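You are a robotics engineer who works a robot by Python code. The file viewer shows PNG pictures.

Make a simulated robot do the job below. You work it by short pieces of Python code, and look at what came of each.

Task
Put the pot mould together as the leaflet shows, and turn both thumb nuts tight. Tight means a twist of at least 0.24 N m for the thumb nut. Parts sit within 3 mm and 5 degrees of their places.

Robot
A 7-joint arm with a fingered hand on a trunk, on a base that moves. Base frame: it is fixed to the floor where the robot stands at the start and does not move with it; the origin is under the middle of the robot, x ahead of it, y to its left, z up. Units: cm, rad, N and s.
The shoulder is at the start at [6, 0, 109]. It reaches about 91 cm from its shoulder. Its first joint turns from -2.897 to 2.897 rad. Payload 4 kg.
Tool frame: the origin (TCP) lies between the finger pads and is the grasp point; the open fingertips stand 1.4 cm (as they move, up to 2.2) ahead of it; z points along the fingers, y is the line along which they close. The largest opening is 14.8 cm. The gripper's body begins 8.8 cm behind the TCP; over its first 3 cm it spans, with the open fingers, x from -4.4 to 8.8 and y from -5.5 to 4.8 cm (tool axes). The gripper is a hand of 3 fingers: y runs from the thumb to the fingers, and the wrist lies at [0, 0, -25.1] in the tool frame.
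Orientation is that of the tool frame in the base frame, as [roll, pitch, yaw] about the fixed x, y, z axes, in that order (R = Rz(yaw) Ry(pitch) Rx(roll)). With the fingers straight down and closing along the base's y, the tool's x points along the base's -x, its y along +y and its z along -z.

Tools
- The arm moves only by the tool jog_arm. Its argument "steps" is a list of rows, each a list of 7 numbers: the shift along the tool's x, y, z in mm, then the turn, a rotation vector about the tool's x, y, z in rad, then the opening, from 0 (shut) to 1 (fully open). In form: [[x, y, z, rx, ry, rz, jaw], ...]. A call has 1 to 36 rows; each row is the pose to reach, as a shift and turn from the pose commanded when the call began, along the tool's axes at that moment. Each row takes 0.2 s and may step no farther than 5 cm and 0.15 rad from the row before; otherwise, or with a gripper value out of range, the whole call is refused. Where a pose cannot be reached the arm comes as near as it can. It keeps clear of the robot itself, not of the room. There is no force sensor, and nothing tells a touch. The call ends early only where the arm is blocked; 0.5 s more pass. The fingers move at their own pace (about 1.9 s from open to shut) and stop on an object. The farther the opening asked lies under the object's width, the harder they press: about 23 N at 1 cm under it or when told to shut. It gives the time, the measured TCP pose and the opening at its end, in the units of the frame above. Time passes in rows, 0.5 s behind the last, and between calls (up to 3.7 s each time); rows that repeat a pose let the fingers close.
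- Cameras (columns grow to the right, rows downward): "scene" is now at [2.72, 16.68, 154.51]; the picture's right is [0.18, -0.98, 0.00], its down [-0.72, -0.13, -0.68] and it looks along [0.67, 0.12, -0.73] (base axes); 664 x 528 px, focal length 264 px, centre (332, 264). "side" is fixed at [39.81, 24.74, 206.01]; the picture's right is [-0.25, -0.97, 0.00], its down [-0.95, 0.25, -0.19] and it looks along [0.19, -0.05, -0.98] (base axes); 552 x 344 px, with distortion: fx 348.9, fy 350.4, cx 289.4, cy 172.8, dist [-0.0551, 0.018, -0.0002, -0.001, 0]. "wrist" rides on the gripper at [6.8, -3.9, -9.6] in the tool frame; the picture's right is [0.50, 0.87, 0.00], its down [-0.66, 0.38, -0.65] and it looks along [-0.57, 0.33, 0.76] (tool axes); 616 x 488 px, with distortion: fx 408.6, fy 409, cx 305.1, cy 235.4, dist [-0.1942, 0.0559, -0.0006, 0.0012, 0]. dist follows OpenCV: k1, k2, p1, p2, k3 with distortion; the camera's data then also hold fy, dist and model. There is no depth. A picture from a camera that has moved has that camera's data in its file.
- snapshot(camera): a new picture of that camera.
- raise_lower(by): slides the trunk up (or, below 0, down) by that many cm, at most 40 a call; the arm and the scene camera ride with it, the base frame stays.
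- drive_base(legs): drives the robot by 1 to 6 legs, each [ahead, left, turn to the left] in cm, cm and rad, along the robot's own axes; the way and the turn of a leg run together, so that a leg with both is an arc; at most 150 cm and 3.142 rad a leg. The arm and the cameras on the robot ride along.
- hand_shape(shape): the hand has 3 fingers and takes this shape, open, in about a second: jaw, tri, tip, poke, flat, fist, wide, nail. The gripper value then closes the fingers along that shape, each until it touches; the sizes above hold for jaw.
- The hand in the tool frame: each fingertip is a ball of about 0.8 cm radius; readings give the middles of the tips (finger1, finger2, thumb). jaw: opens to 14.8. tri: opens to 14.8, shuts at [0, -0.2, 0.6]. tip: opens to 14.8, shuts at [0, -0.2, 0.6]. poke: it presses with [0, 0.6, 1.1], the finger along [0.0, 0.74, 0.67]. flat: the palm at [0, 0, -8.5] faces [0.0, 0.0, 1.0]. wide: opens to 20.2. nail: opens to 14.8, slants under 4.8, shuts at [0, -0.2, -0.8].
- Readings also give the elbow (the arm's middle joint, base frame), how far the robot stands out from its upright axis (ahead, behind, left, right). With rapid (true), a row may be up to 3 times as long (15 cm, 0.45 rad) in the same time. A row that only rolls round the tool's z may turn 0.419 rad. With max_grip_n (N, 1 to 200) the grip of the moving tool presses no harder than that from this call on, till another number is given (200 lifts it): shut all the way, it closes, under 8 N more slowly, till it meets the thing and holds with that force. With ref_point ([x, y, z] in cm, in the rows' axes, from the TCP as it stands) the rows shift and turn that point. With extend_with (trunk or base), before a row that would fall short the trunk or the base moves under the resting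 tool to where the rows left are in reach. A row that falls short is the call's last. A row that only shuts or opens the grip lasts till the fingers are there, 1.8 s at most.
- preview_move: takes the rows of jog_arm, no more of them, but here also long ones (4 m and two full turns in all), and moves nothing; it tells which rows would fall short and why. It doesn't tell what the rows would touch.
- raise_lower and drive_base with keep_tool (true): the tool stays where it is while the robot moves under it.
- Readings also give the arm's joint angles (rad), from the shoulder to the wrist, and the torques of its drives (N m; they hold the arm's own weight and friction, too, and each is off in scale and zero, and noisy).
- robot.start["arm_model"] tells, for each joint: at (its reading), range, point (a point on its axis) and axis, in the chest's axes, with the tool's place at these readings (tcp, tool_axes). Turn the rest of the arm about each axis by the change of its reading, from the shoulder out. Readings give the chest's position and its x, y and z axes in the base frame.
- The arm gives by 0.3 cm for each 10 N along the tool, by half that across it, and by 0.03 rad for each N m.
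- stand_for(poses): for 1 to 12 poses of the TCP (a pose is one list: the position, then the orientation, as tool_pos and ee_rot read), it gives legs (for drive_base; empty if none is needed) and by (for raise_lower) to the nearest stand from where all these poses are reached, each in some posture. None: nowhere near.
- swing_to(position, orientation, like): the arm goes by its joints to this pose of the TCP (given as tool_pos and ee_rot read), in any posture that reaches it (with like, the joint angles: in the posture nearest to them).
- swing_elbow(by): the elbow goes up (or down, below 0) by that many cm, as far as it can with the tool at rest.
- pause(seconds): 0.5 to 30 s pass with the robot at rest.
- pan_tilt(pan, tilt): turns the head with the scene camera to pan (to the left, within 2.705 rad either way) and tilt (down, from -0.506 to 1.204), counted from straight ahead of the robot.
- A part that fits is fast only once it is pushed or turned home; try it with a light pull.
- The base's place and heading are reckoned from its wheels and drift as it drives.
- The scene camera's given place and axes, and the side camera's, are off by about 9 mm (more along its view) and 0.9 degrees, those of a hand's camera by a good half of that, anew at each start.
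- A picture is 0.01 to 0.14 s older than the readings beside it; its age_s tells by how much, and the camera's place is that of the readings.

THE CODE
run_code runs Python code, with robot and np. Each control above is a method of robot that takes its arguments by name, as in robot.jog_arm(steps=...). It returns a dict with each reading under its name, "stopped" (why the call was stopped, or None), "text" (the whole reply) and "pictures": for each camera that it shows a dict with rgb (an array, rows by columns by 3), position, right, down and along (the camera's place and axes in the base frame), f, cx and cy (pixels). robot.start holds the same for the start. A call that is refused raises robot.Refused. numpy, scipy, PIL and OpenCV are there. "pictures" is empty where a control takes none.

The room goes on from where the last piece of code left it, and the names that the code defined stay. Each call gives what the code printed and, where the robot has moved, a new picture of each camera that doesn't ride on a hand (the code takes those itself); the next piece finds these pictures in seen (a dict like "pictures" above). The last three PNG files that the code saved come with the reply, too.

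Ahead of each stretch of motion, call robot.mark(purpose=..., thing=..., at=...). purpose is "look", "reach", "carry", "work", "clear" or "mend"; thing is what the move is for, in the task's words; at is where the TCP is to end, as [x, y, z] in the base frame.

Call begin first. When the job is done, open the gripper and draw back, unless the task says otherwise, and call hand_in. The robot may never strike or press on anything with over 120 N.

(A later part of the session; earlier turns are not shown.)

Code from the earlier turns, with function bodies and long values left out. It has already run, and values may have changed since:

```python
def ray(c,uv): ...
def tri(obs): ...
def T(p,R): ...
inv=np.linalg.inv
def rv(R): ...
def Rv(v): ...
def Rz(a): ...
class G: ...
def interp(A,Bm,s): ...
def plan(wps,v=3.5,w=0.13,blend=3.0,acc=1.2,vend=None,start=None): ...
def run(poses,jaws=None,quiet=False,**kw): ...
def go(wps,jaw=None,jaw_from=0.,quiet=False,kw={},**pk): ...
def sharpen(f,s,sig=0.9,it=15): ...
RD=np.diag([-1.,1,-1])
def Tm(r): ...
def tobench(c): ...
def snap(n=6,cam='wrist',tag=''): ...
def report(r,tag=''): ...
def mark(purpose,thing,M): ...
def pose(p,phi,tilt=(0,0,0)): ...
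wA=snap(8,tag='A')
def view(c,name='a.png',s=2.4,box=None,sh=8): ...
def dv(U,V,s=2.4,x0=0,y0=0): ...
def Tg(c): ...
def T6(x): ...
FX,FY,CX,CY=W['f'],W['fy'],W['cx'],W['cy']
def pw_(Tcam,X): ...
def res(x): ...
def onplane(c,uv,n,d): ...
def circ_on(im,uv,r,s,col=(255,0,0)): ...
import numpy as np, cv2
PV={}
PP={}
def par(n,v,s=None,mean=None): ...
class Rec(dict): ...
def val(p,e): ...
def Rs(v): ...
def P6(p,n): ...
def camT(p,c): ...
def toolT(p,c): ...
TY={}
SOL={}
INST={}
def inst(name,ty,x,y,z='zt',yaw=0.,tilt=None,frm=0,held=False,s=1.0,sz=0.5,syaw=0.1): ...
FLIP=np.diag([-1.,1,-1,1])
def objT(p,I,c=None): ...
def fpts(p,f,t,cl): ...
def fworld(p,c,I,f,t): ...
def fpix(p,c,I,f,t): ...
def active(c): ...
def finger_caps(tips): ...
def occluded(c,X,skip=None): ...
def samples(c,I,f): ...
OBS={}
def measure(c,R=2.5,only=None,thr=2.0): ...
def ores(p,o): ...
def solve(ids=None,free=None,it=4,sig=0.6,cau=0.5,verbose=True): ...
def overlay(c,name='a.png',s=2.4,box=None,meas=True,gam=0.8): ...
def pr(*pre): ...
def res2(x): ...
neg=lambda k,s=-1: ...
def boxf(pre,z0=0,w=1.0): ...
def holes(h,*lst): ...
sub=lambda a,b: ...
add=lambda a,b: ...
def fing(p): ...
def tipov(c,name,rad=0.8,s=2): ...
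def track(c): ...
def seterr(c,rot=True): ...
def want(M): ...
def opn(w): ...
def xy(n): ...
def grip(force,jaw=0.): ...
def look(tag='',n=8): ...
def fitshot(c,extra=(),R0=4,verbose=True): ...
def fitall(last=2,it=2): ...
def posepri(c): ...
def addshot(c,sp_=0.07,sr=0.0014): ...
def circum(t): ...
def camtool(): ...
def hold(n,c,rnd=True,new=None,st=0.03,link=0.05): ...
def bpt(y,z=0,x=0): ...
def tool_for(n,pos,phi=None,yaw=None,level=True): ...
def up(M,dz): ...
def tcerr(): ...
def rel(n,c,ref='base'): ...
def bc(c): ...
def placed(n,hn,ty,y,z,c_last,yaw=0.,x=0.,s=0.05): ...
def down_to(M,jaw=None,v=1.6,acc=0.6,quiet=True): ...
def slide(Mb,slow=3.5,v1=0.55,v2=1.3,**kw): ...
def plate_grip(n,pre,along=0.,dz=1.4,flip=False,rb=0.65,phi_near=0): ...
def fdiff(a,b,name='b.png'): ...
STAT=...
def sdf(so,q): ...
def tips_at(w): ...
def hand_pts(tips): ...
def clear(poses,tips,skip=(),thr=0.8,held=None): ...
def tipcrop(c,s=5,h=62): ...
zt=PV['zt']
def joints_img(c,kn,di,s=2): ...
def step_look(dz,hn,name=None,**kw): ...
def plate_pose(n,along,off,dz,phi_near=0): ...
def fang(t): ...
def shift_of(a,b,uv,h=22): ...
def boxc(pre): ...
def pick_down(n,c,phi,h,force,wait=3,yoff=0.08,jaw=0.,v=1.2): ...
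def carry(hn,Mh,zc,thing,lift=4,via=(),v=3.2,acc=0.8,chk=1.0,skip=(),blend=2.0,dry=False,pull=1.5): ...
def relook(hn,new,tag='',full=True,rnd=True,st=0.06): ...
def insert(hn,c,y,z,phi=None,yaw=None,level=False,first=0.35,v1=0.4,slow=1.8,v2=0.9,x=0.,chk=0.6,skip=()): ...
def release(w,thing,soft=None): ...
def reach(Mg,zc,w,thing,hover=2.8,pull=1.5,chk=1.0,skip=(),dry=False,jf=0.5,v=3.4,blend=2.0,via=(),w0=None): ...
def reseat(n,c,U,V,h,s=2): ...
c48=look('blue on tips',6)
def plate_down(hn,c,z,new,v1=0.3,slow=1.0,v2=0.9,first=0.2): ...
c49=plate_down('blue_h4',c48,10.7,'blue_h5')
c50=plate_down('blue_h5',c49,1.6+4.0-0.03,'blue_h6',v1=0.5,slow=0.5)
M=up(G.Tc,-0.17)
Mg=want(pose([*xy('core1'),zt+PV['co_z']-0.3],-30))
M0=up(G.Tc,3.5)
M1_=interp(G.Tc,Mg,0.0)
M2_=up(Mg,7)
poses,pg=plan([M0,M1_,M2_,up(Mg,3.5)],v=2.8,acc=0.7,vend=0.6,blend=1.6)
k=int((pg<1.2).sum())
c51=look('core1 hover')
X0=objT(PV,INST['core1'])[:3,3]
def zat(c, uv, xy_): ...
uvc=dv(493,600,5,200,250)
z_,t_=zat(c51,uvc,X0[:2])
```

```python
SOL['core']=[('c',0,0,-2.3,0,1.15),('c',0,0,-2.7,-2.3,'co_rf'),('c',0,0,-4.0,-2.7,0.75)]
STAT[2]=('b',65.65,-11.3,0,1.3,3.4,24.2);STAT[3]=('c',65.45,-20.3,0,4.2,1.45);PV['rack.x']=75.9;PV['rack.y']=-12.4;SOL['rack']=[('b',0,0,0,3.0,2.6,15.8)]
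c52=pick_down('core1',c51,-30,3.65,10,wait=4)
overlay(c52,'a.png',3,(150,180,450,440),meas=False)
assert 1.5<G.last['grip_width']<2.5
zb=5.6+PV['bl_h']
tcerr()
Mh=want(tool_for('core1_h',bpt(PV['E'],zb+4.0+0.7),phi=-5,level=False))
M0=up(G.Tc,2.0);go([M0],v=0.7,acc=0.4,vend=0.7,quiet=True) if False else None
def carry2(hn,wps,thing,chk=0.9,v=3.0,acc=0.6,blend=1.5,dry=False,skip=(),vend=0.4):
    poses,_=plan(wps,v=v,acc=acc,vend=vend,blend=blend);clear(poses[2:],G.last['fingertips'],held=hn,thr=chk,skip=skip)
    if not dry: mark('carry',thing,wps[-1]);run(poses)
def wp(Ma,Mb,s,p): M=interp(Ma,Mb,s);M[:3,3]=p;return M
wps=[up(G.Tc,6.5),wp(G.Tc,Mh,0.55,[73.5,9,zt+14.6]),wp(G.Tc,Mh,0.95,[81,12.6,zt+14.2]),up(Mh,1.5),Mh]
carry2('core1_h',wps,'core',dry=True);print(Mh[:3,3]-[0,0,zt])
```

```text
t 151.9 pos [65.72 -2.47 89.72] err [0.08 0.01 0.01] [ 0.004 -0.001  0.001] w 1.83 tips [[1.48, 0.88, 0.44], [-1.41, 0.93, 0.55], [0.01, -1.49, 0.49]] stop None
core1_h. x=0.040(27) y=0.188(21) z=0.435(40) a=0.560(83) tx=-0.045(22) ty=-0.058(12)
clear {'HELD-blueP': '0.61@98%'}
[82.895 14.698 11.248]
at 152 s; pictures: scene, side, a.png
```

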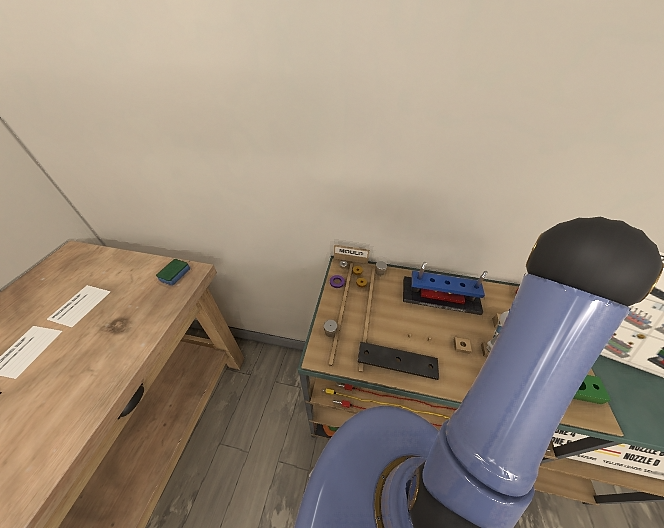

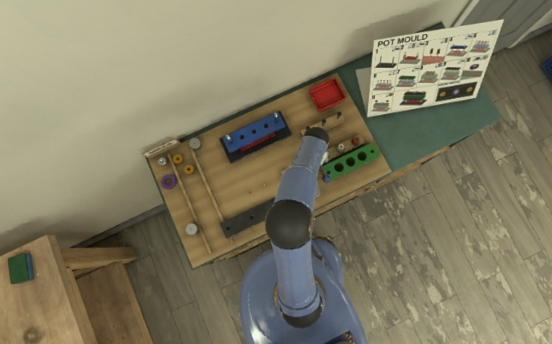

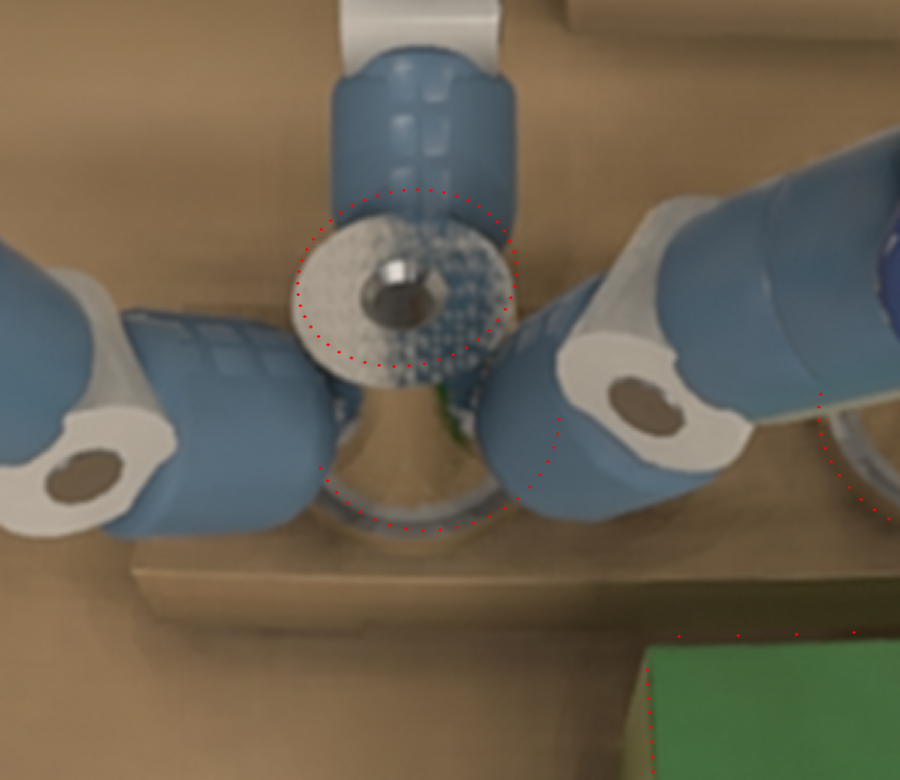

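```python
def reheld(n,c,U,V,s,x0=0,y0=0,zloc=0.,R0=3,reset=True):
    if reset:
        for j in range(6): PV['s%d_%d'%(c['id'],j)]=0
        OBS[c['id']]=[];solve([c['id']],free=lambda k:k.startswith('s%d_'%c['id']),it=1,verbose=False) 
        PV[n+'.tx']=PV[n+'.ty']=0;PP[n+'.tx']=(0,PP[n+'.tx'][1]);PP[n+'.ty']=(0,PP[n+'.ty'][1])
    p,v=ray(camtool(),dv(U,V,s,x0,y0));zz=-(PV[n+'.z']+zloc);X=p+v*(zz-p[2])/v[2]
    PV[n+'.x'],PV[n+'.y']=-X[0],X[1];PP[n+'.x']=(-X[0],.5);PP[n+'.y']=(X[1],.5)
    fitshot(c,[n],R0=R0);pr(n+'.')
PV['core1_h.z']=0.35
reheld('core1_h',c52,403,300,3,150,180);track(c52);overlay(c52,'a.png',2);print(circum(c52['r']['fingertips']))
```

```text
core1_h. x=-0.130(22) y=0.135(18) z=0.312(32) a=0.525(99) tx=-0.014(21) ty=-0.019(15)
71 core1 grip tool [65.71 -2.47 89.7 ] -Tc [ 0.07  0.02 -0.01] [ 2.8 -1.3  0.7] -Tm [-0.01  0.01 -0.02]
(array([0.022, 0.144]), np.float64(1.6335936826509798))
at 152 s; pictures: a.png
```

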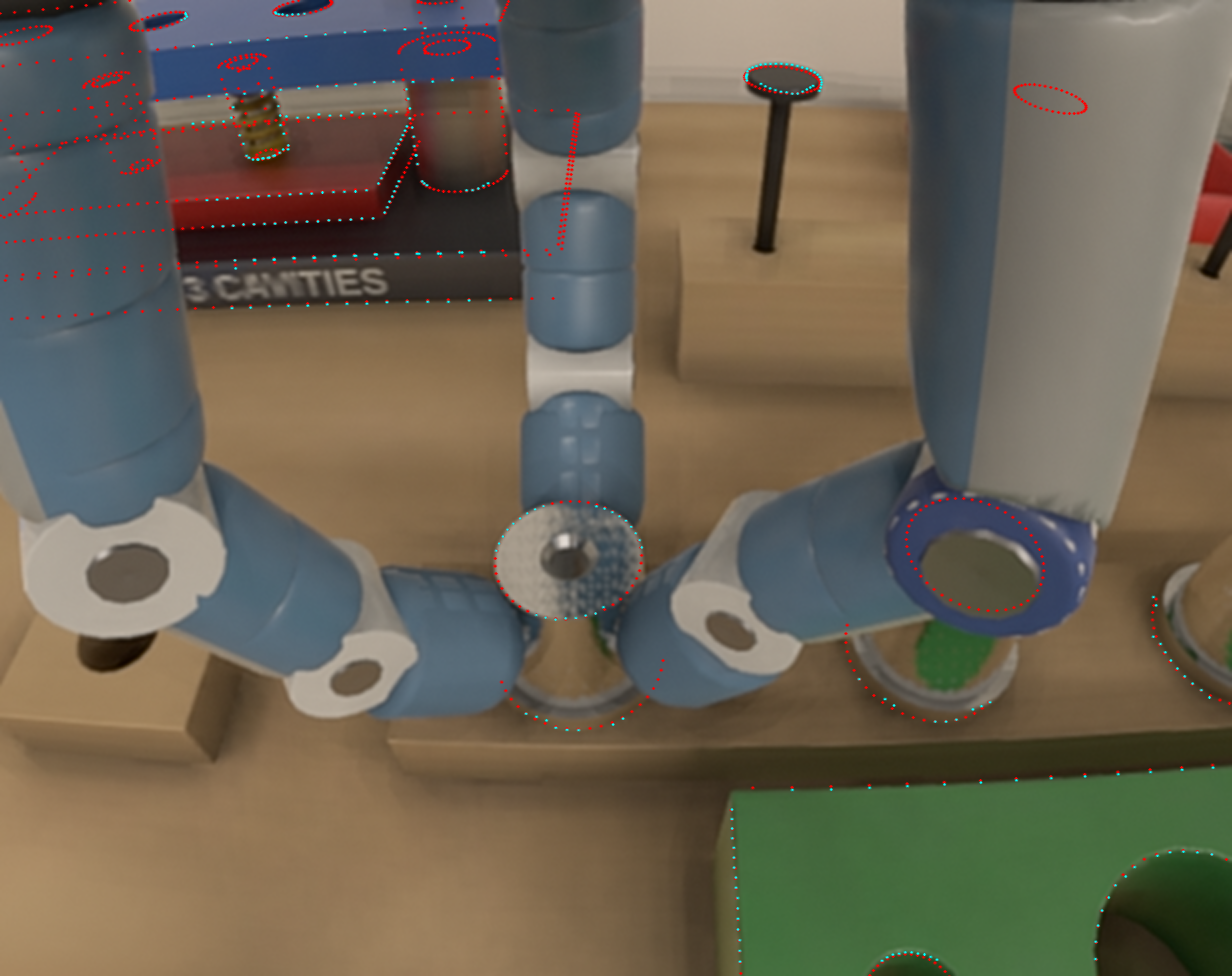

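```python
par('co_hf2',2.3,0.2);TY['core'].append(('c',0,0,neg('co_hf2'),'co_rf','front',0.7))
for i in list(OBS): measure(G.shots[i],2,only=['core1','core2','core3','core1_h'])
solve(free=lambda k:k.startswith('co'),it=3,verbose=False);pr('co_','core1_h.')
ANCH={'core':lambda:-3.8}
def tool_for(n,pos,phi=None,yaw=None,level=True):
    H=FLIP@objT(PV,INST[n]);az=ANCH.get(INST[n]['ty'],lambda:0)();H=H@T([0,0,az],np.eye(3));pos=np.array(pos,float)+[0,0,az]
    if yaw is None: yaw=np.radians(phi)+PV[n+'.a']
    if level: return T(pos,Rz(yaw))@inv(H)
    R=Rz(yaw-PV[n+'.a'])@RD;return T(pos-R@H[:3,3],R)
def rel(n,c,ref='base'):
    M=inv(objT(PV,INST[ref]))@objT(PV,INST[n],c);az=ANCH.get(INST[n]['ty'],lambda:0)()
    print(n,'in',ref,M[:3,3],'anchor',(M[:3,3]+az*M[:3,2]) if az else '','rot',rv(M[:3,:3]@Rz(-np.arctan2(M[1,0],M[0,0])))[:2],'yaw',round(np.arctan2(M[1,0],M[0,0]),4));return M
def grab_fit(n,c,st=0.06,rnd=True):
    c['skip']={n};fitshot(c);J=hold(n,c,st=st,rnd=rnd);fitshot(c,[J['name']],R0=6);pr(J['name']+'.');return J
def pick_down(n,c,phi,h,force,wait=3,yoff=0.05,jaw=0.,v=1.2,st=0.06):
    seterr(c,False)
    Mg=want(pose([*xy(n),PV['zt']+h],phi)@T([0,-yoff,0],np.eye(3)))
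    ps,_=plan([Mg],v=v,acc=0.5,vend=0.35)
    run(ps+[Mg]*(1+wait),[G.jaw]*len(ps)+[jaw]*(1+wait),max_grip_n=force)
    c=look(n+' grip');grab_fit(n,c,st);return c
tcerr()
Mh=want(tool_for('core1_h',bpt(PV['E'],zb+4.0+0.6),phi=-5,level=False))
wps=[up(G.Tc,6.5),wp(G.Tc,Mh,0.55,[73.5,9,zt+14.6]),wp(G.Tc,Mh,0.95,[81,12.6,zt+14.2]),up(Mh,1.5),Mh]
carry2('core1_h',wps,'core',acc=0.5)
c53=relook('core1_h','core1_h2');overlay(c53,'a.png',2,meas=False);view(c53,'b.png',5,(200,230,400,450))
```

```text
co_ r=1.054(4) ri=0.280(0) z=4.009(14) hf=2.639(26) rf=1.435(11) rc=0.380(0) hf2=2.251(25)
core1_h. x=-0.126(21) y=0.137(17) z=0.307(32) a=0.521(100) tx=-0.012(19) ty=-0.020(13)
clear {'HELD-blueP': '0.53@98%'}
 t 155.6 pos [83.09 14.74 97.22] err [ 0.1  -0.05 -0.04] [-0.001  0.    -0.003] w 1.75 tips [[1.48, 0.88, 0.44], [-1.41, 0.93, 0.55], [0.01, -1.49, 0.49]] stop None
fit n 21074 median 0.22 px >1px 0.06
72 core1_h2 tool [83.11 14.86 97.29] -Tc [0.12 0.07 0.03] [ 0.4 -1.1 -2.4] -Tm [0.02 0.12 0.07]
core1_h2. x=-0.108(24) y=0.196(20) z=0.289(65) a=0.524(100) tx=-0.033(13) ty=0.013(10)
core1_h2 in base [ 0.01   4.621 11.521] anchor [-0.046  4.502  7.724] rot [-0.031  0.015] yaw 0.4487
at 156 s; pictures: scene, side, a.png, b.png
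```

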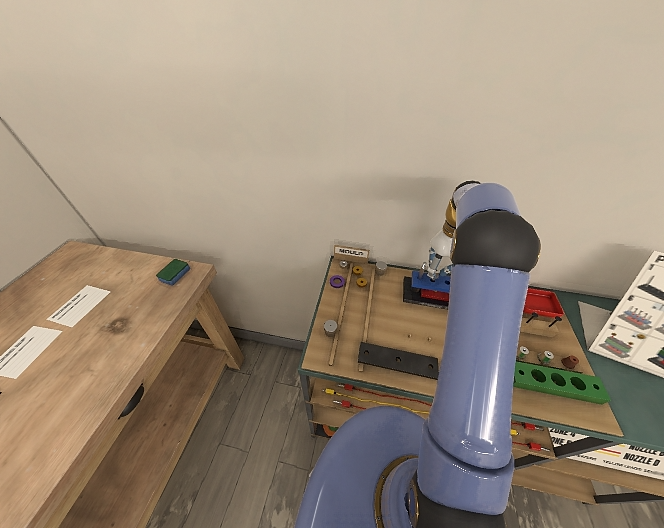

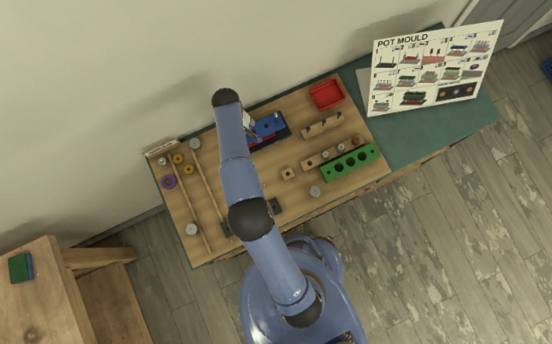

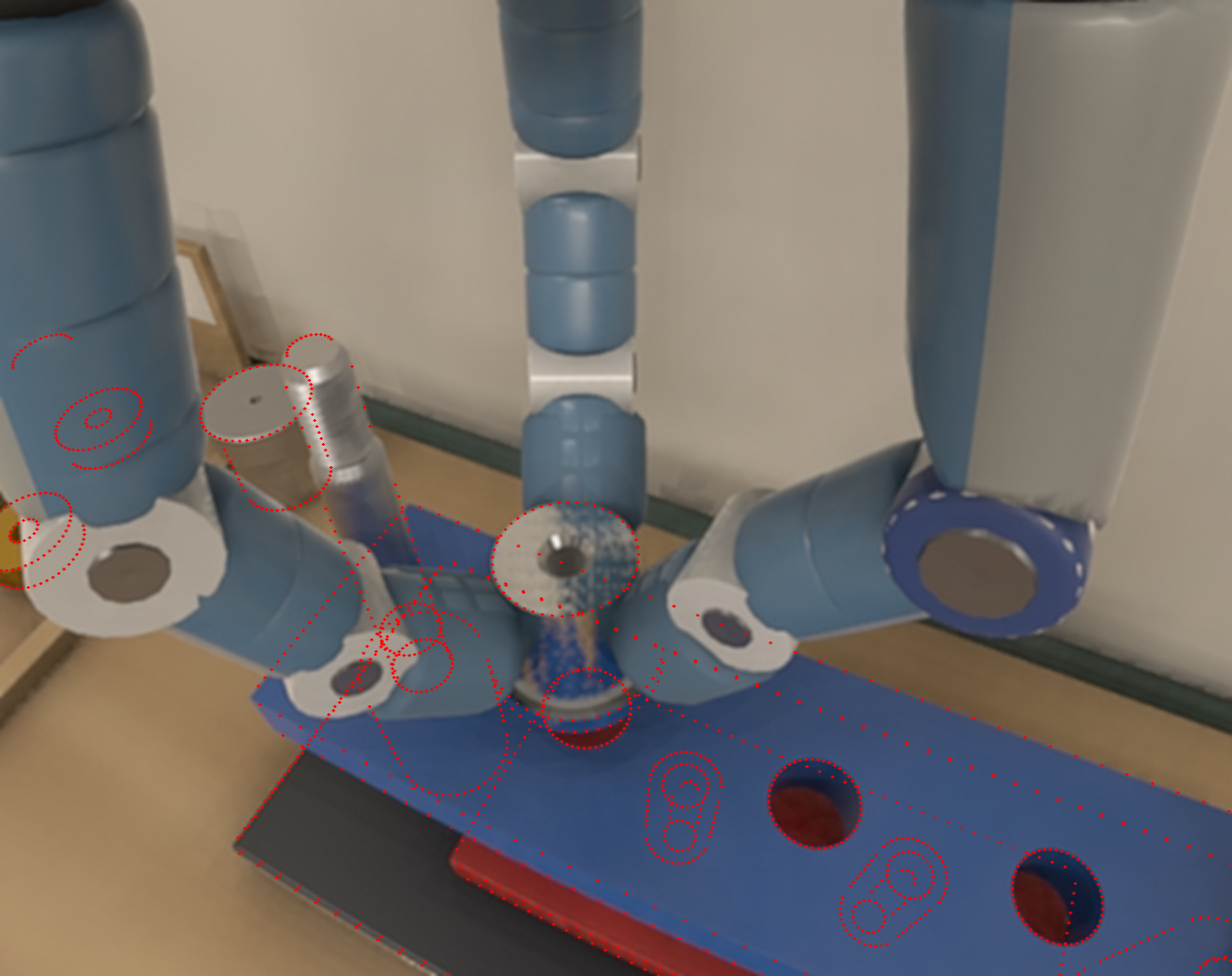

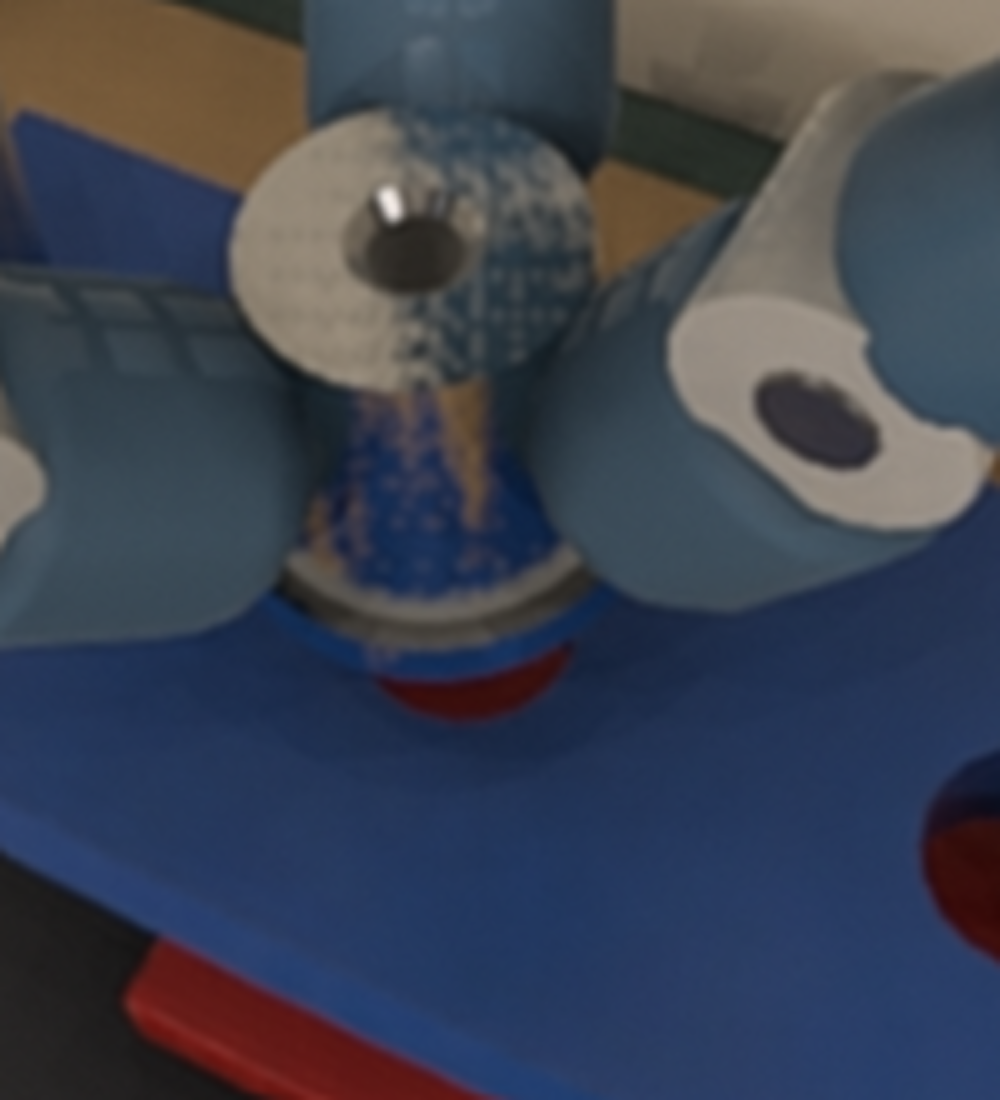

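```python
def bhole(k):
    M=inv(objT(PV,INST['base']))@objT(PV,INST['blueP']);return (M@[0,k*PV['E'],0,1])[:2]
print(bhole(1),zb)
hx,hy=bhole(1)
insert('core1_h2',c53,hy-0.02,zb+2.66,phi=-5,x=hx,v1=0.3,slow=3,first=0.25)
c54=relook('core1_h2','core1_h3',full=False);print(G.last['joint torques'],c53['r']['joint torques']);overlay(c54,'a.png',3,(150,150,450,450),meas=False)
```

```text
[0.017 4.462] 6.966799978263046
clear {}
 t 157.5 pos [83.16 14.79 95.54] err [0.1  0.07 0.18] [-0.    -0.003 -0.005] w 1.74 tips [[1.48, 0.88, 0.44], [-1.41, 0.93, 0.55], [0.01, -1.49, 0.49]] stop None
73 core1_h3 tool [83.15 14.75 95.44] -Tc [0.09 0.02 0.08] [ 0.7 -4.  -4.7] -Tm [-0.01 -0.05 -0.1 ]
core1_h3. x=-0.118(21) y=0.185(15) z=0.305(30) a=0.528(100) tx=-0.026(15) ty=0.017(12)
core1_h3 in base [0.037 4.502 9.691] anchor [-0.023  4.41   5.893] rot [-0.024  0.016] yaw 0.453
[-0.4, -13.23, -1.09, -8.77, -0.12, -0.09, -0.07] [-0.23, -13.24, -1.01, -8.72, -0.12, -0.19, -0.1]
at 157 s; pictures: scene, side, a.png
```

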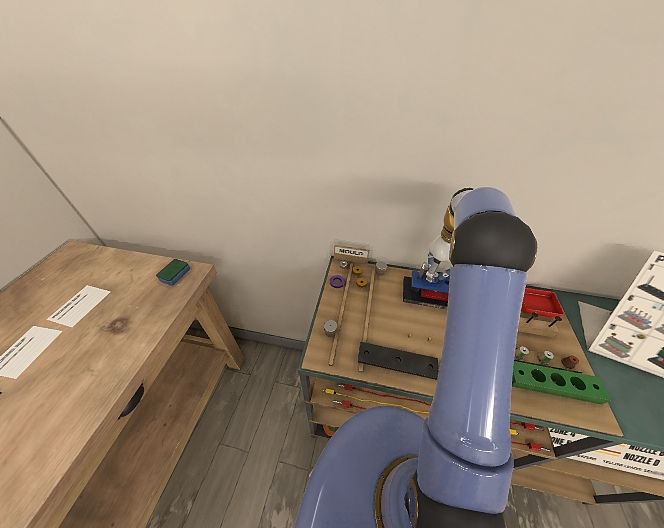

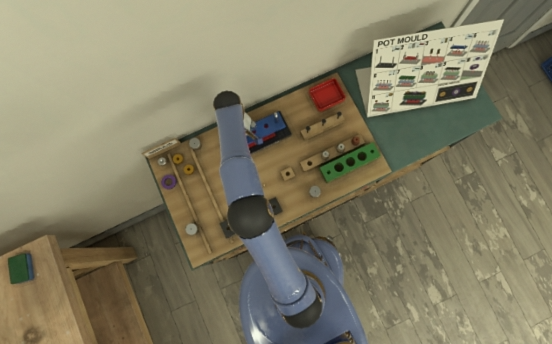

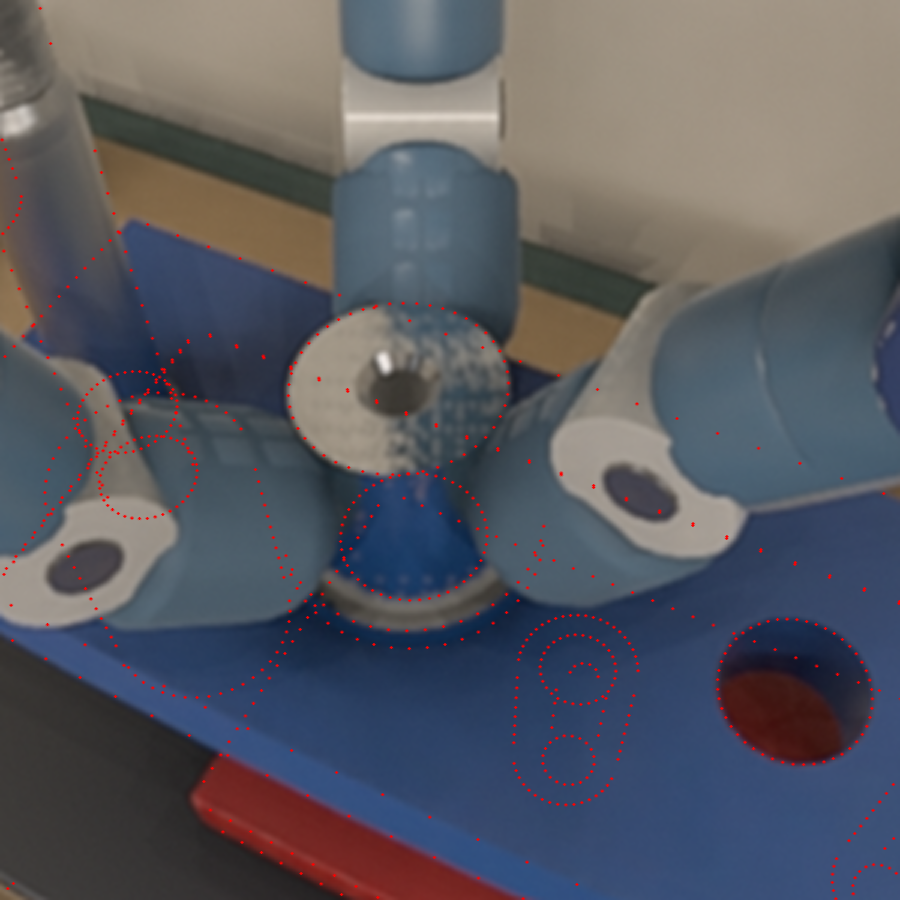

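```python
import inspect
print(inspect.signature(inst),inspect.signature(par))
overlay(c54,'a.png',s=2.0,meas=False);view(c54,'b.png',2.0)
rel('core1_h3',c54);print(bhole(1),zb,G.last['joint torques'],G.last['grip_width'])
for n in ['core2','core3','pin1','pin2','pin3','rack','blueP']: pr(n+'.')
```

```text
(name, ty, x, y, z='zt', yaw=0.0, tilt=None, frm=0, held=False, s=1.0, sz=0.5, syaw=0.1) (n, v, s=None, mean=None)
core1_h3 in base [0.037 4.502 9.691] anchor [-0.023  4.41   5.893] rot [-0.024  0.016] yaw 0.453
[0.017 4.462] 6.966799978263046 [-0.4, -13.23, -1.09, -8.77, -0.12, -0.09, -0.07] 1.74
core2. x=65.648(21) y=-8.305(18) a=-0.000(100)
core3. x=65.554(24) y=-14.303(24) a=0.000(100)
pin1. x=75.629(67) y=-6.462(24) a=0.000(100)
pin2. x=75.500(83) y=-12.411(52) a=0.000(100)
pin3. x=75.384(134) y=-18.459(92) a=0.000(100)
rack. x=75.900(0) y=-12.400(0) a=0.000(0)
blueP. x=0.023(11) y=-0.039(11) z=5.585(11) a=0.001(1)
at 157 s; pictures: a.png, b.png
```

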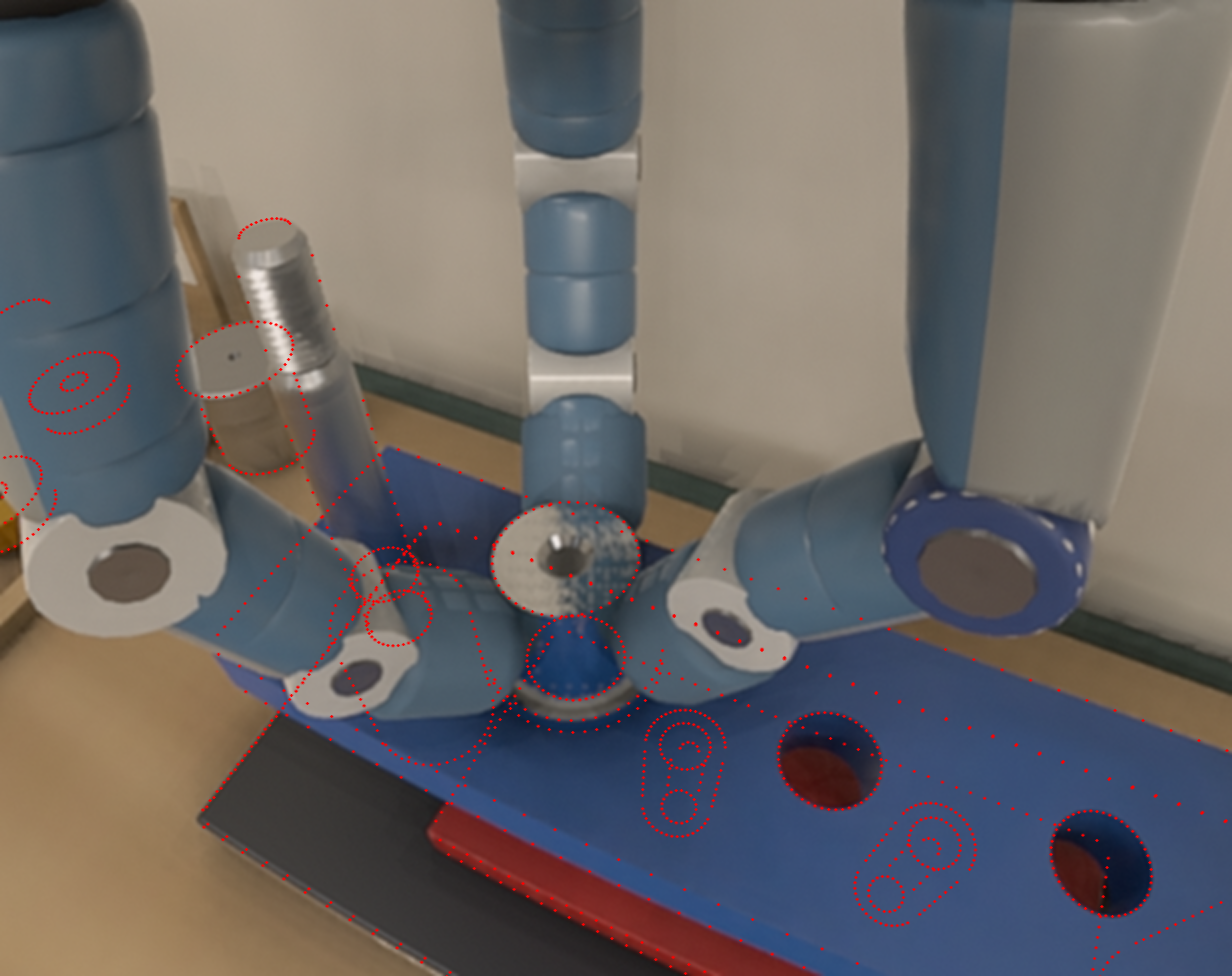

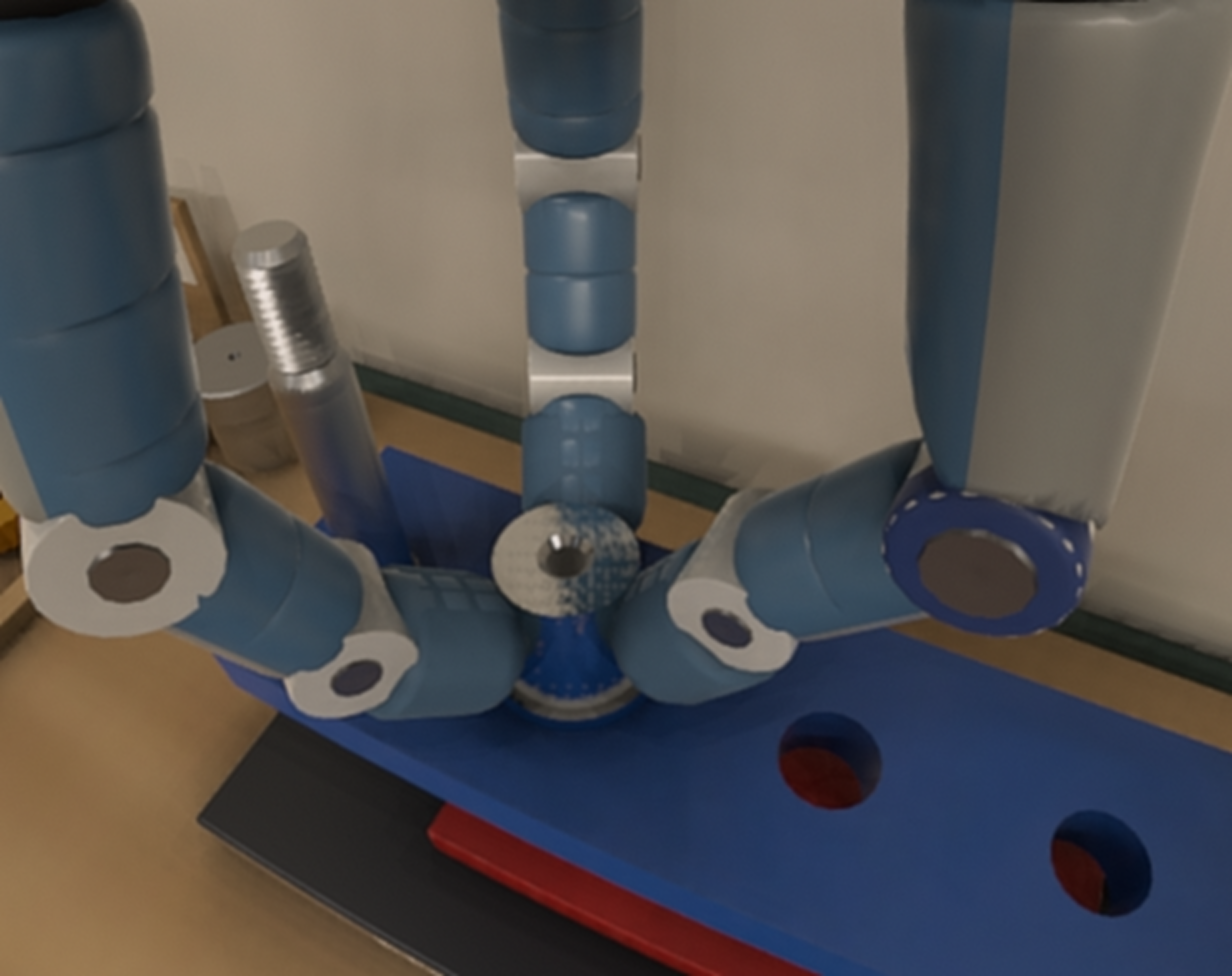

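```python
hx,hy=bhole(1)
run([up(G.Tc,-0.1)],quiet=True)
release(3.6,'core')
report(G.last)
placed('coreL','core1_h3','core',hy,9.63,c54,x=hx)
tcerr()
Mg=want(pose([*xy('core2'),PV['zt']+3.65],-30))
reach(Mg,PV['zt']+18,3.6,'core',hover=3.5,dry=True,jf=0)
c=look('core1 released');fitshot(c,['coreL']);pr('coreL.');track(c);overlay(c,'a.png',s=2.0,meas=False)
```

```text
t 159.2 pos [82.95 14.77 95.32] err [-0.11  0.04  0.06] [-0.    -0.003 -0.005] w 3.52 tips [[2.24, 1.32, 0.66], [-2.19, 1.3, 0.63], [-0.02, -2.45, 0.61]] stop None
clear {'f1tip-blueP': '0.86@0%', 'f1tip-coreL': '0.53@0%', 'f1tip-coreL1': '0.84@0%', 'f1-coreL': '0.69@0%', 'f2tip-blueP': '0.85@0%', 'f2tip-coreL': '0.61@50%', 'f2tip-coreL1': '0.89@0%', 'f2-coreL': '0.77@0%', 'thtip-blueP': '0.86@0%', 'thtip-coreL': '0.82@0%', 'th-coreL': '0.99@0%'}
clear {'f1tip-green': '0.94@99%', 'f1tip-core2': '0.63@96%', 'f1tip-core21': '0.91@99%', 'f1tip-coreL': '0.53@0%', 'f1tip-corerack': '0.90@99%', 'f1-green': '0.75@99%', 'f1-core2': '0.79@99%', 'f1-coreL': '0.77@0%', 'f2tip-core2': '0.60@96%', 'f2tip-core21': '0.90@99%', 'f2tip-coreL': '0.61@0%', 'f2-core2': '0.76@99%', 'f2-coreL': '0.85@0%', 'thtip-green': '1.00@99%', 'thtip-core2': '0.73@96%', 'thtip-core21': '0.98@99%', 'thtip-coreL': '0.82@0%', 'thtip-corerack': '0.90@99%', 'th-green': '0.81@99%', 'th-core2': '0.89@99%'}
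coreL. x=-0.069(16) y=4.465(12) z=9.593(28) a=0.000(5)
74 core1 released tool [83.08 14.74 95.32] -Tc [0.02 0.01 0.06] [ 0.6 -3.4 -5.1] -Tm [ 0.13 -0.03  0.  ]
at 159 s; pictures: scene, side, a.png
```

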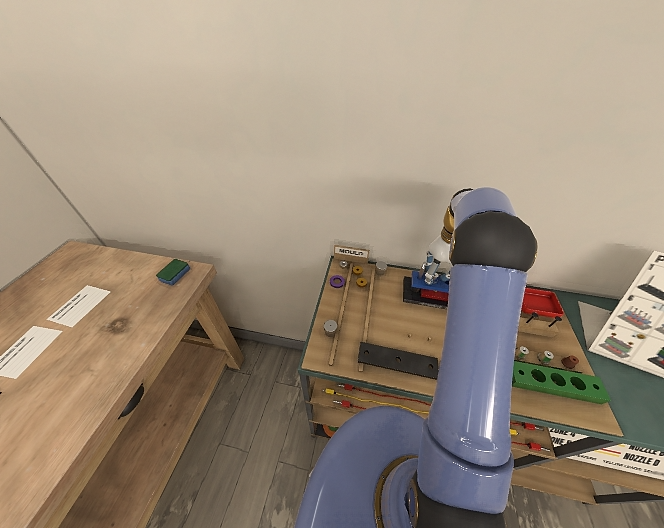

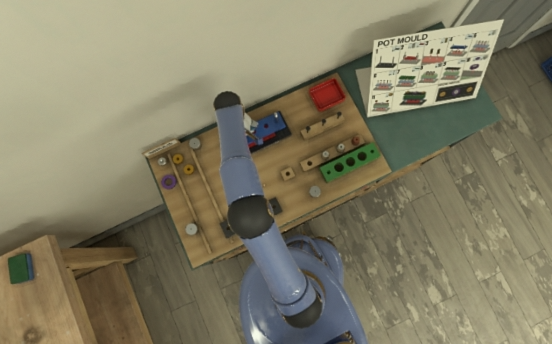

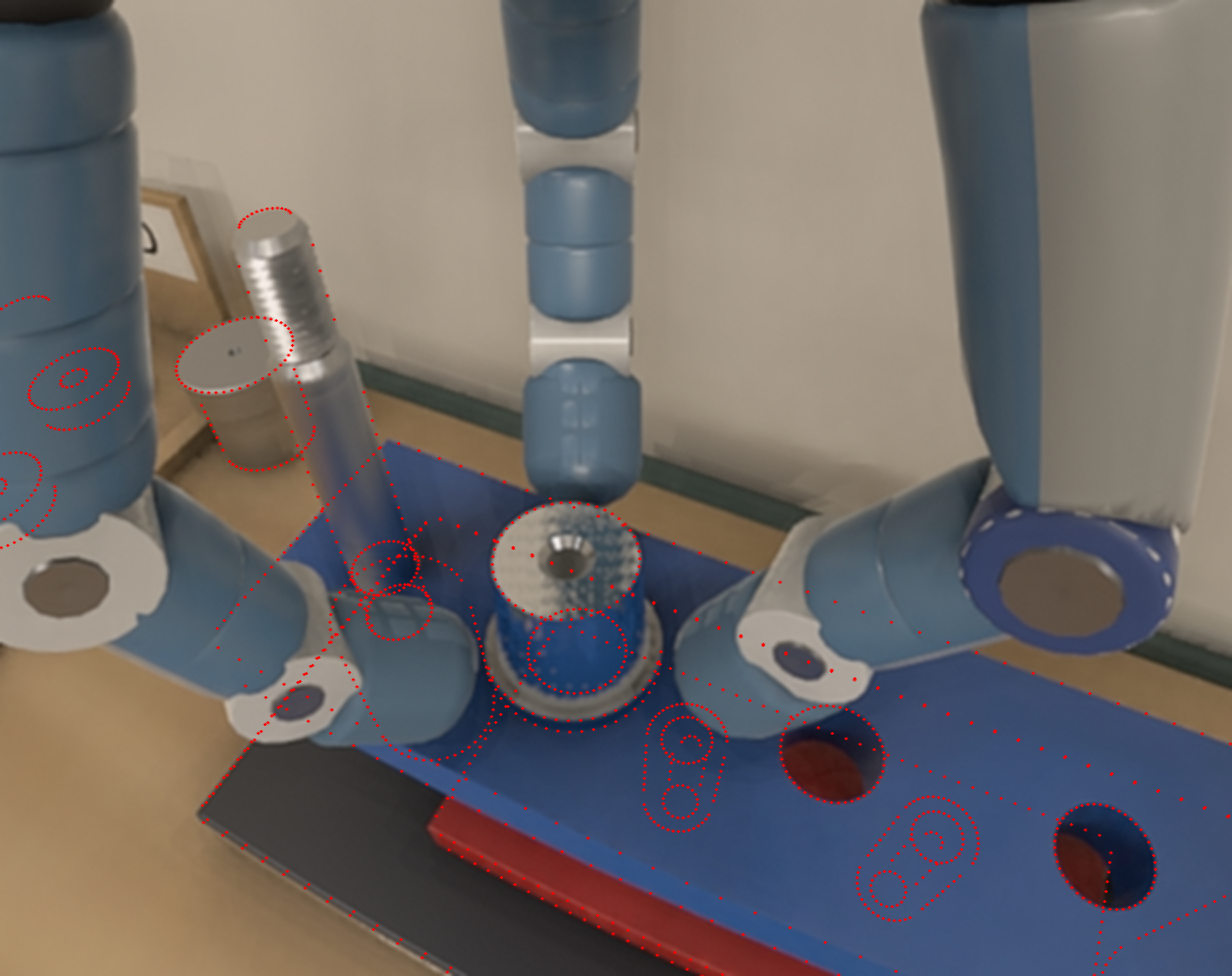

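```python
reach(Mg,PV['zt']+16.5,3.6,'core',hover=3.5,jf=0,chk=0.5)
c=look('core2 hover');fitshot(c,['core2']);fitall(1,2);pr('core2.');pr('core3.');track(c);overlay(c,'a.png',s=2.0,meas=False)
```

```text
clear {'f1tip-coreL': '0.45@0%'}
clear {'f1tip-coreL': '0.45@0%'}
 t 163.2 pos [65.59 -8.34 93.14] err [-0.    0.03 -0.01] [-0.001 -0.001 -0.003] w 3.53 tips [[2.24, 1.32, 0.66], [-2.19, 1.3, 0.63], [0.07, -2.58, 0.62]] stop None
fit n 22264 median 0.22 px >1px 0.06
core2. x=65.643(19) y=-8.317(16) a=0.006(97)
core3. x=65.554(21) y=-14.315(20) a=-0.000(100)
75 core2 hover tool [65.62 -8.27 93.14] -Tc [ 0.03  0.09 -0.02] [-1.4 -1.9 -3.3] -Tm [ 0.03  0.07 -0.  ]
at 163 s; pictures: scene, side, a.png
```

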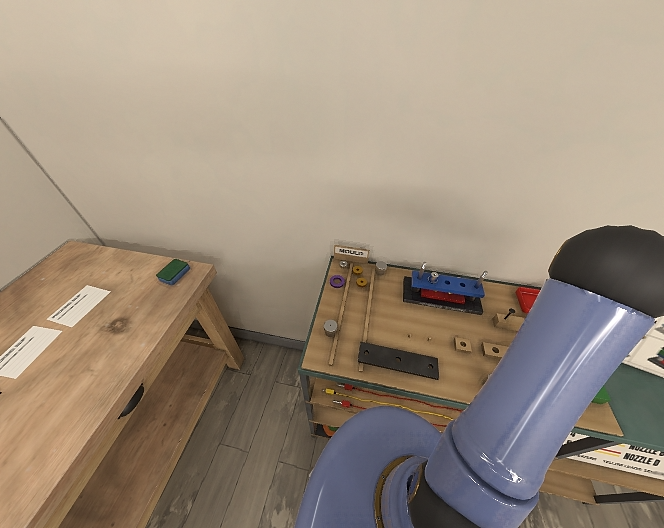

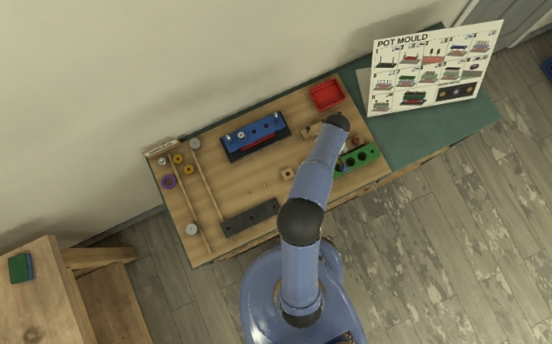

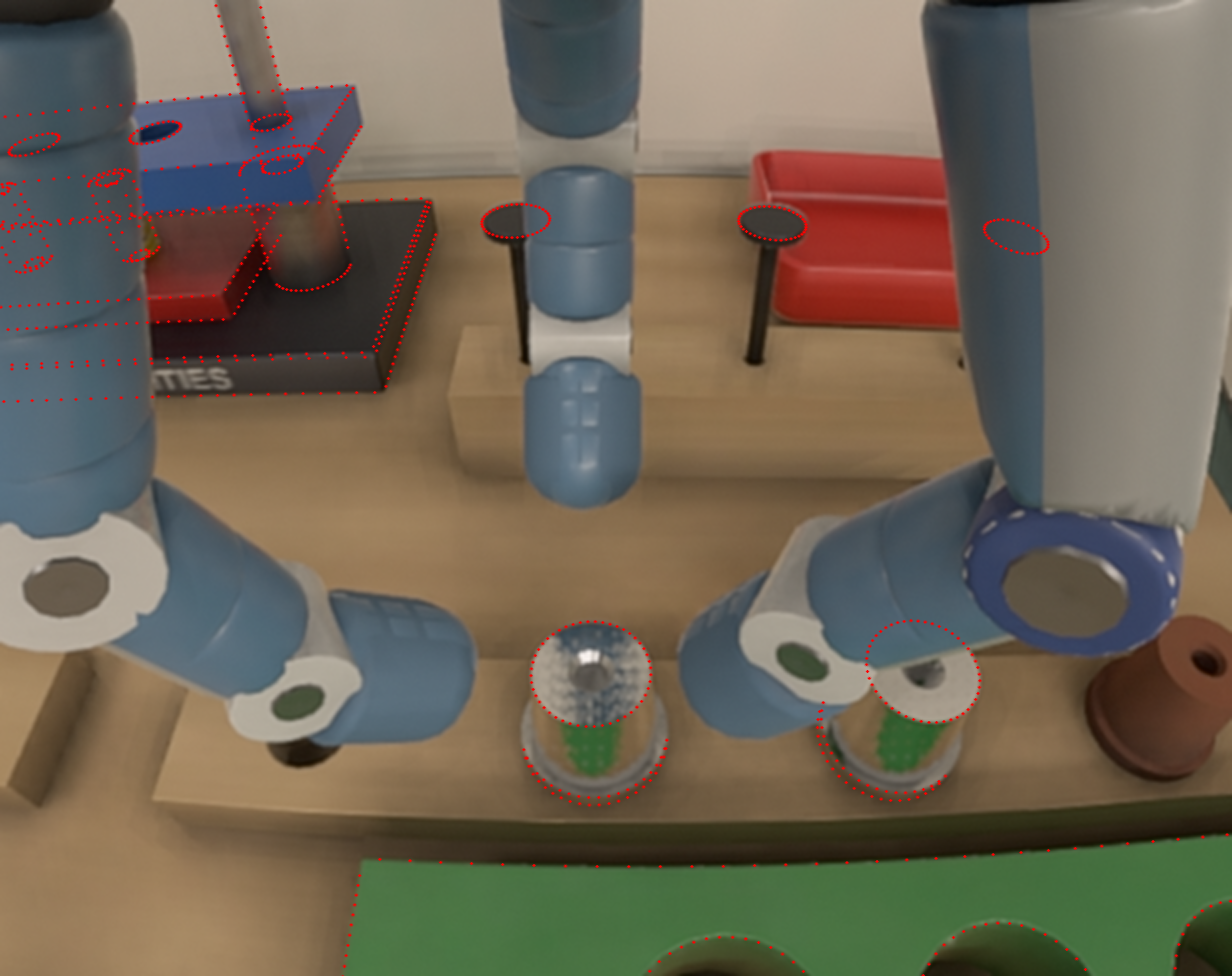

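```python
c=pick_down('core2',c,-30,3.65,10,wait=4);track(c);overlay(c,'a.png',s=2.0,meas=False)
hx,hy=bhole(-1);tcerr()
Mh=want(tool_for('core2_h',bpt(hy,zb+4.6,hx),phi=-55,level=False))
carry('core2_h',Mh,PV['zt']+17.5,'core',dry=True);
```

```text
t 166.4 pos [65.55 -8.53 89.71] err [-0.04 -0.07 -0.01] [-0.001 -0.001 -0.003] w 1.76 tips [[1.48, 0.84, 0.47], [-1.36, 0.78, 0.67], [-0.03, -1.47, 0.58]] stop None
core2_h. x=-0.089(18) y=0.108(14) z=0.265(26) a=0.532(100) tx=0.001(14) ty=0.002(9)
76 core2 grip tool [65.62 -8.44 89.78] -Tc [0.03 0.01 0.06] [-0.7 -1.4 -2.9] -Tm [0.07 0.09 0.07]
clear {'HELD-blueP': '0.56@98%'}
at 166 s; pictures: scene, side, a.png
```

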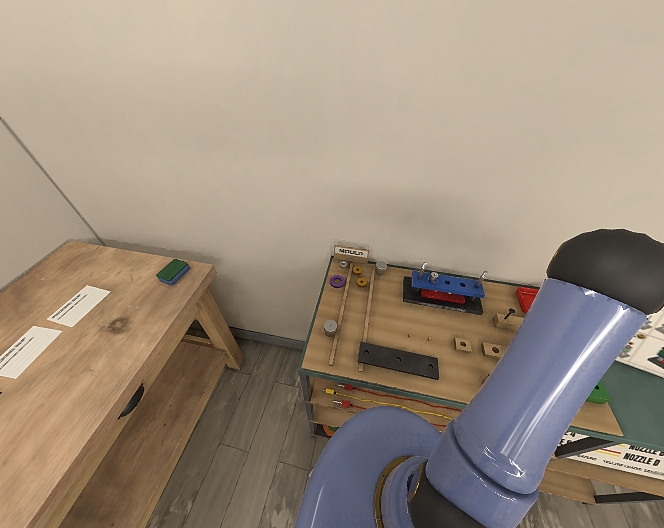

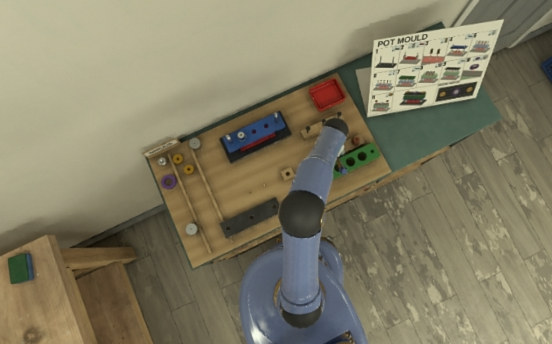

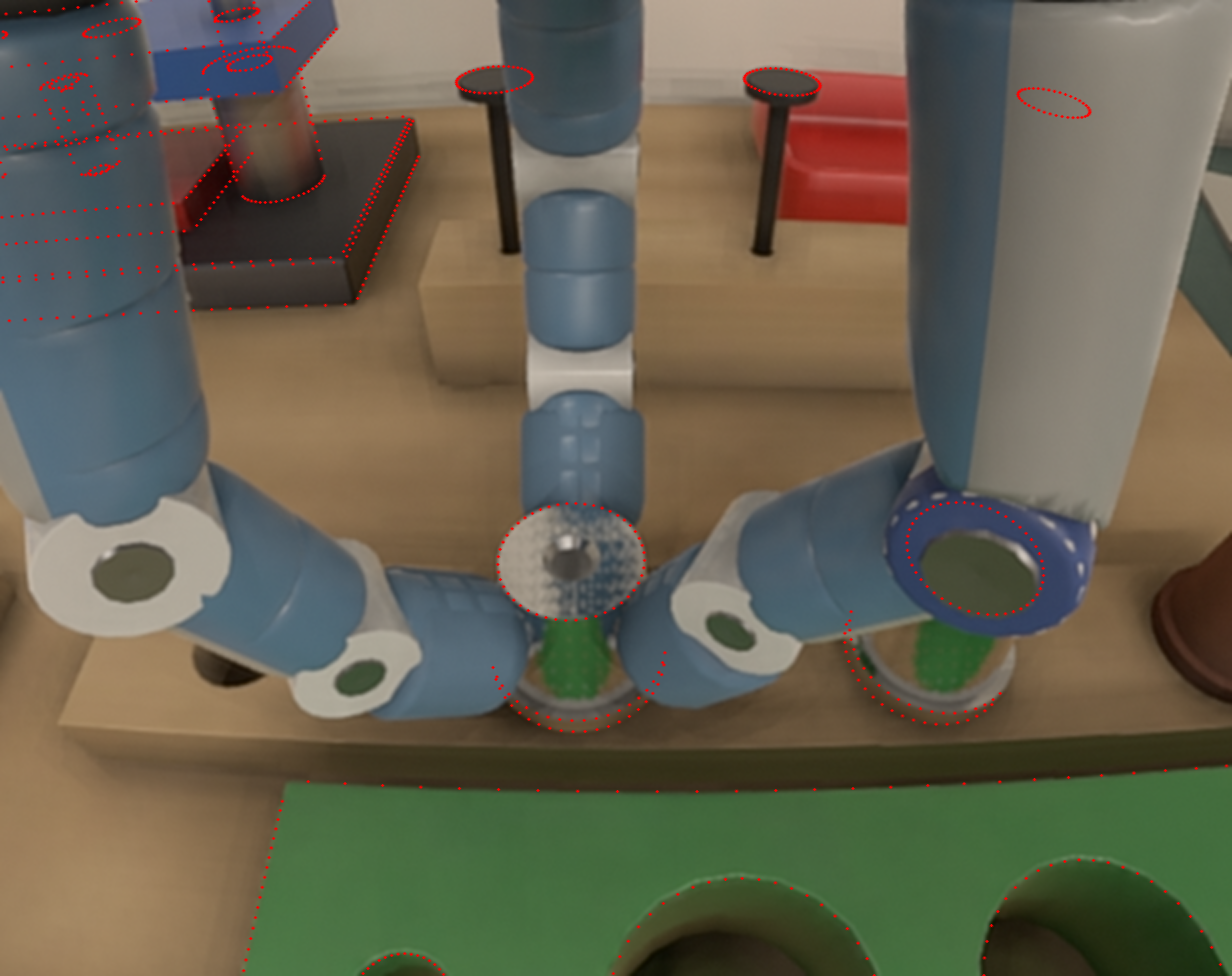

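```python
carry('core2_h',Mh,PV['zt']+17.5,'core',chk=0.5)
c=relook('core2_h','core2_h2');print(bhole(-1));overlay(c,'a.png',s=2.0,meas=False)
```

```text
clear {}
 t 170.1 pos [82.82  5.69 97.35] err [-0.   -0.01  0.04] [ 0.002  0.001 -0.005] w 1.77 tips [[1.48, 0.84, 0.47], [-1.36, 0.78, 0.67], [0.06, -1.48, 0.54]] stop None
fit n 22864 median 0.23 px >1px 0.07
77 core2_h2 tool [82.77  5.75 97.38] -Tc [-0.06  0.05  0.07] [ 3.   1.5 -4. ] -Tm [-0.05  0.06  0.03]
core2_h2. x=-0.070(23) y=0.169(19) z=0.256(65) a=0.531(100) tx=-0.027(14) ty=0.022(11)
core2_h2 in base [-0.007 -4.535 11.579] anchor [-0.144 -4.517  7.782] rot [0.005 0.036] yaw -0.4188
[ 0.032 -4.533]
at 170 s; pictures: scene, side, a.png
```

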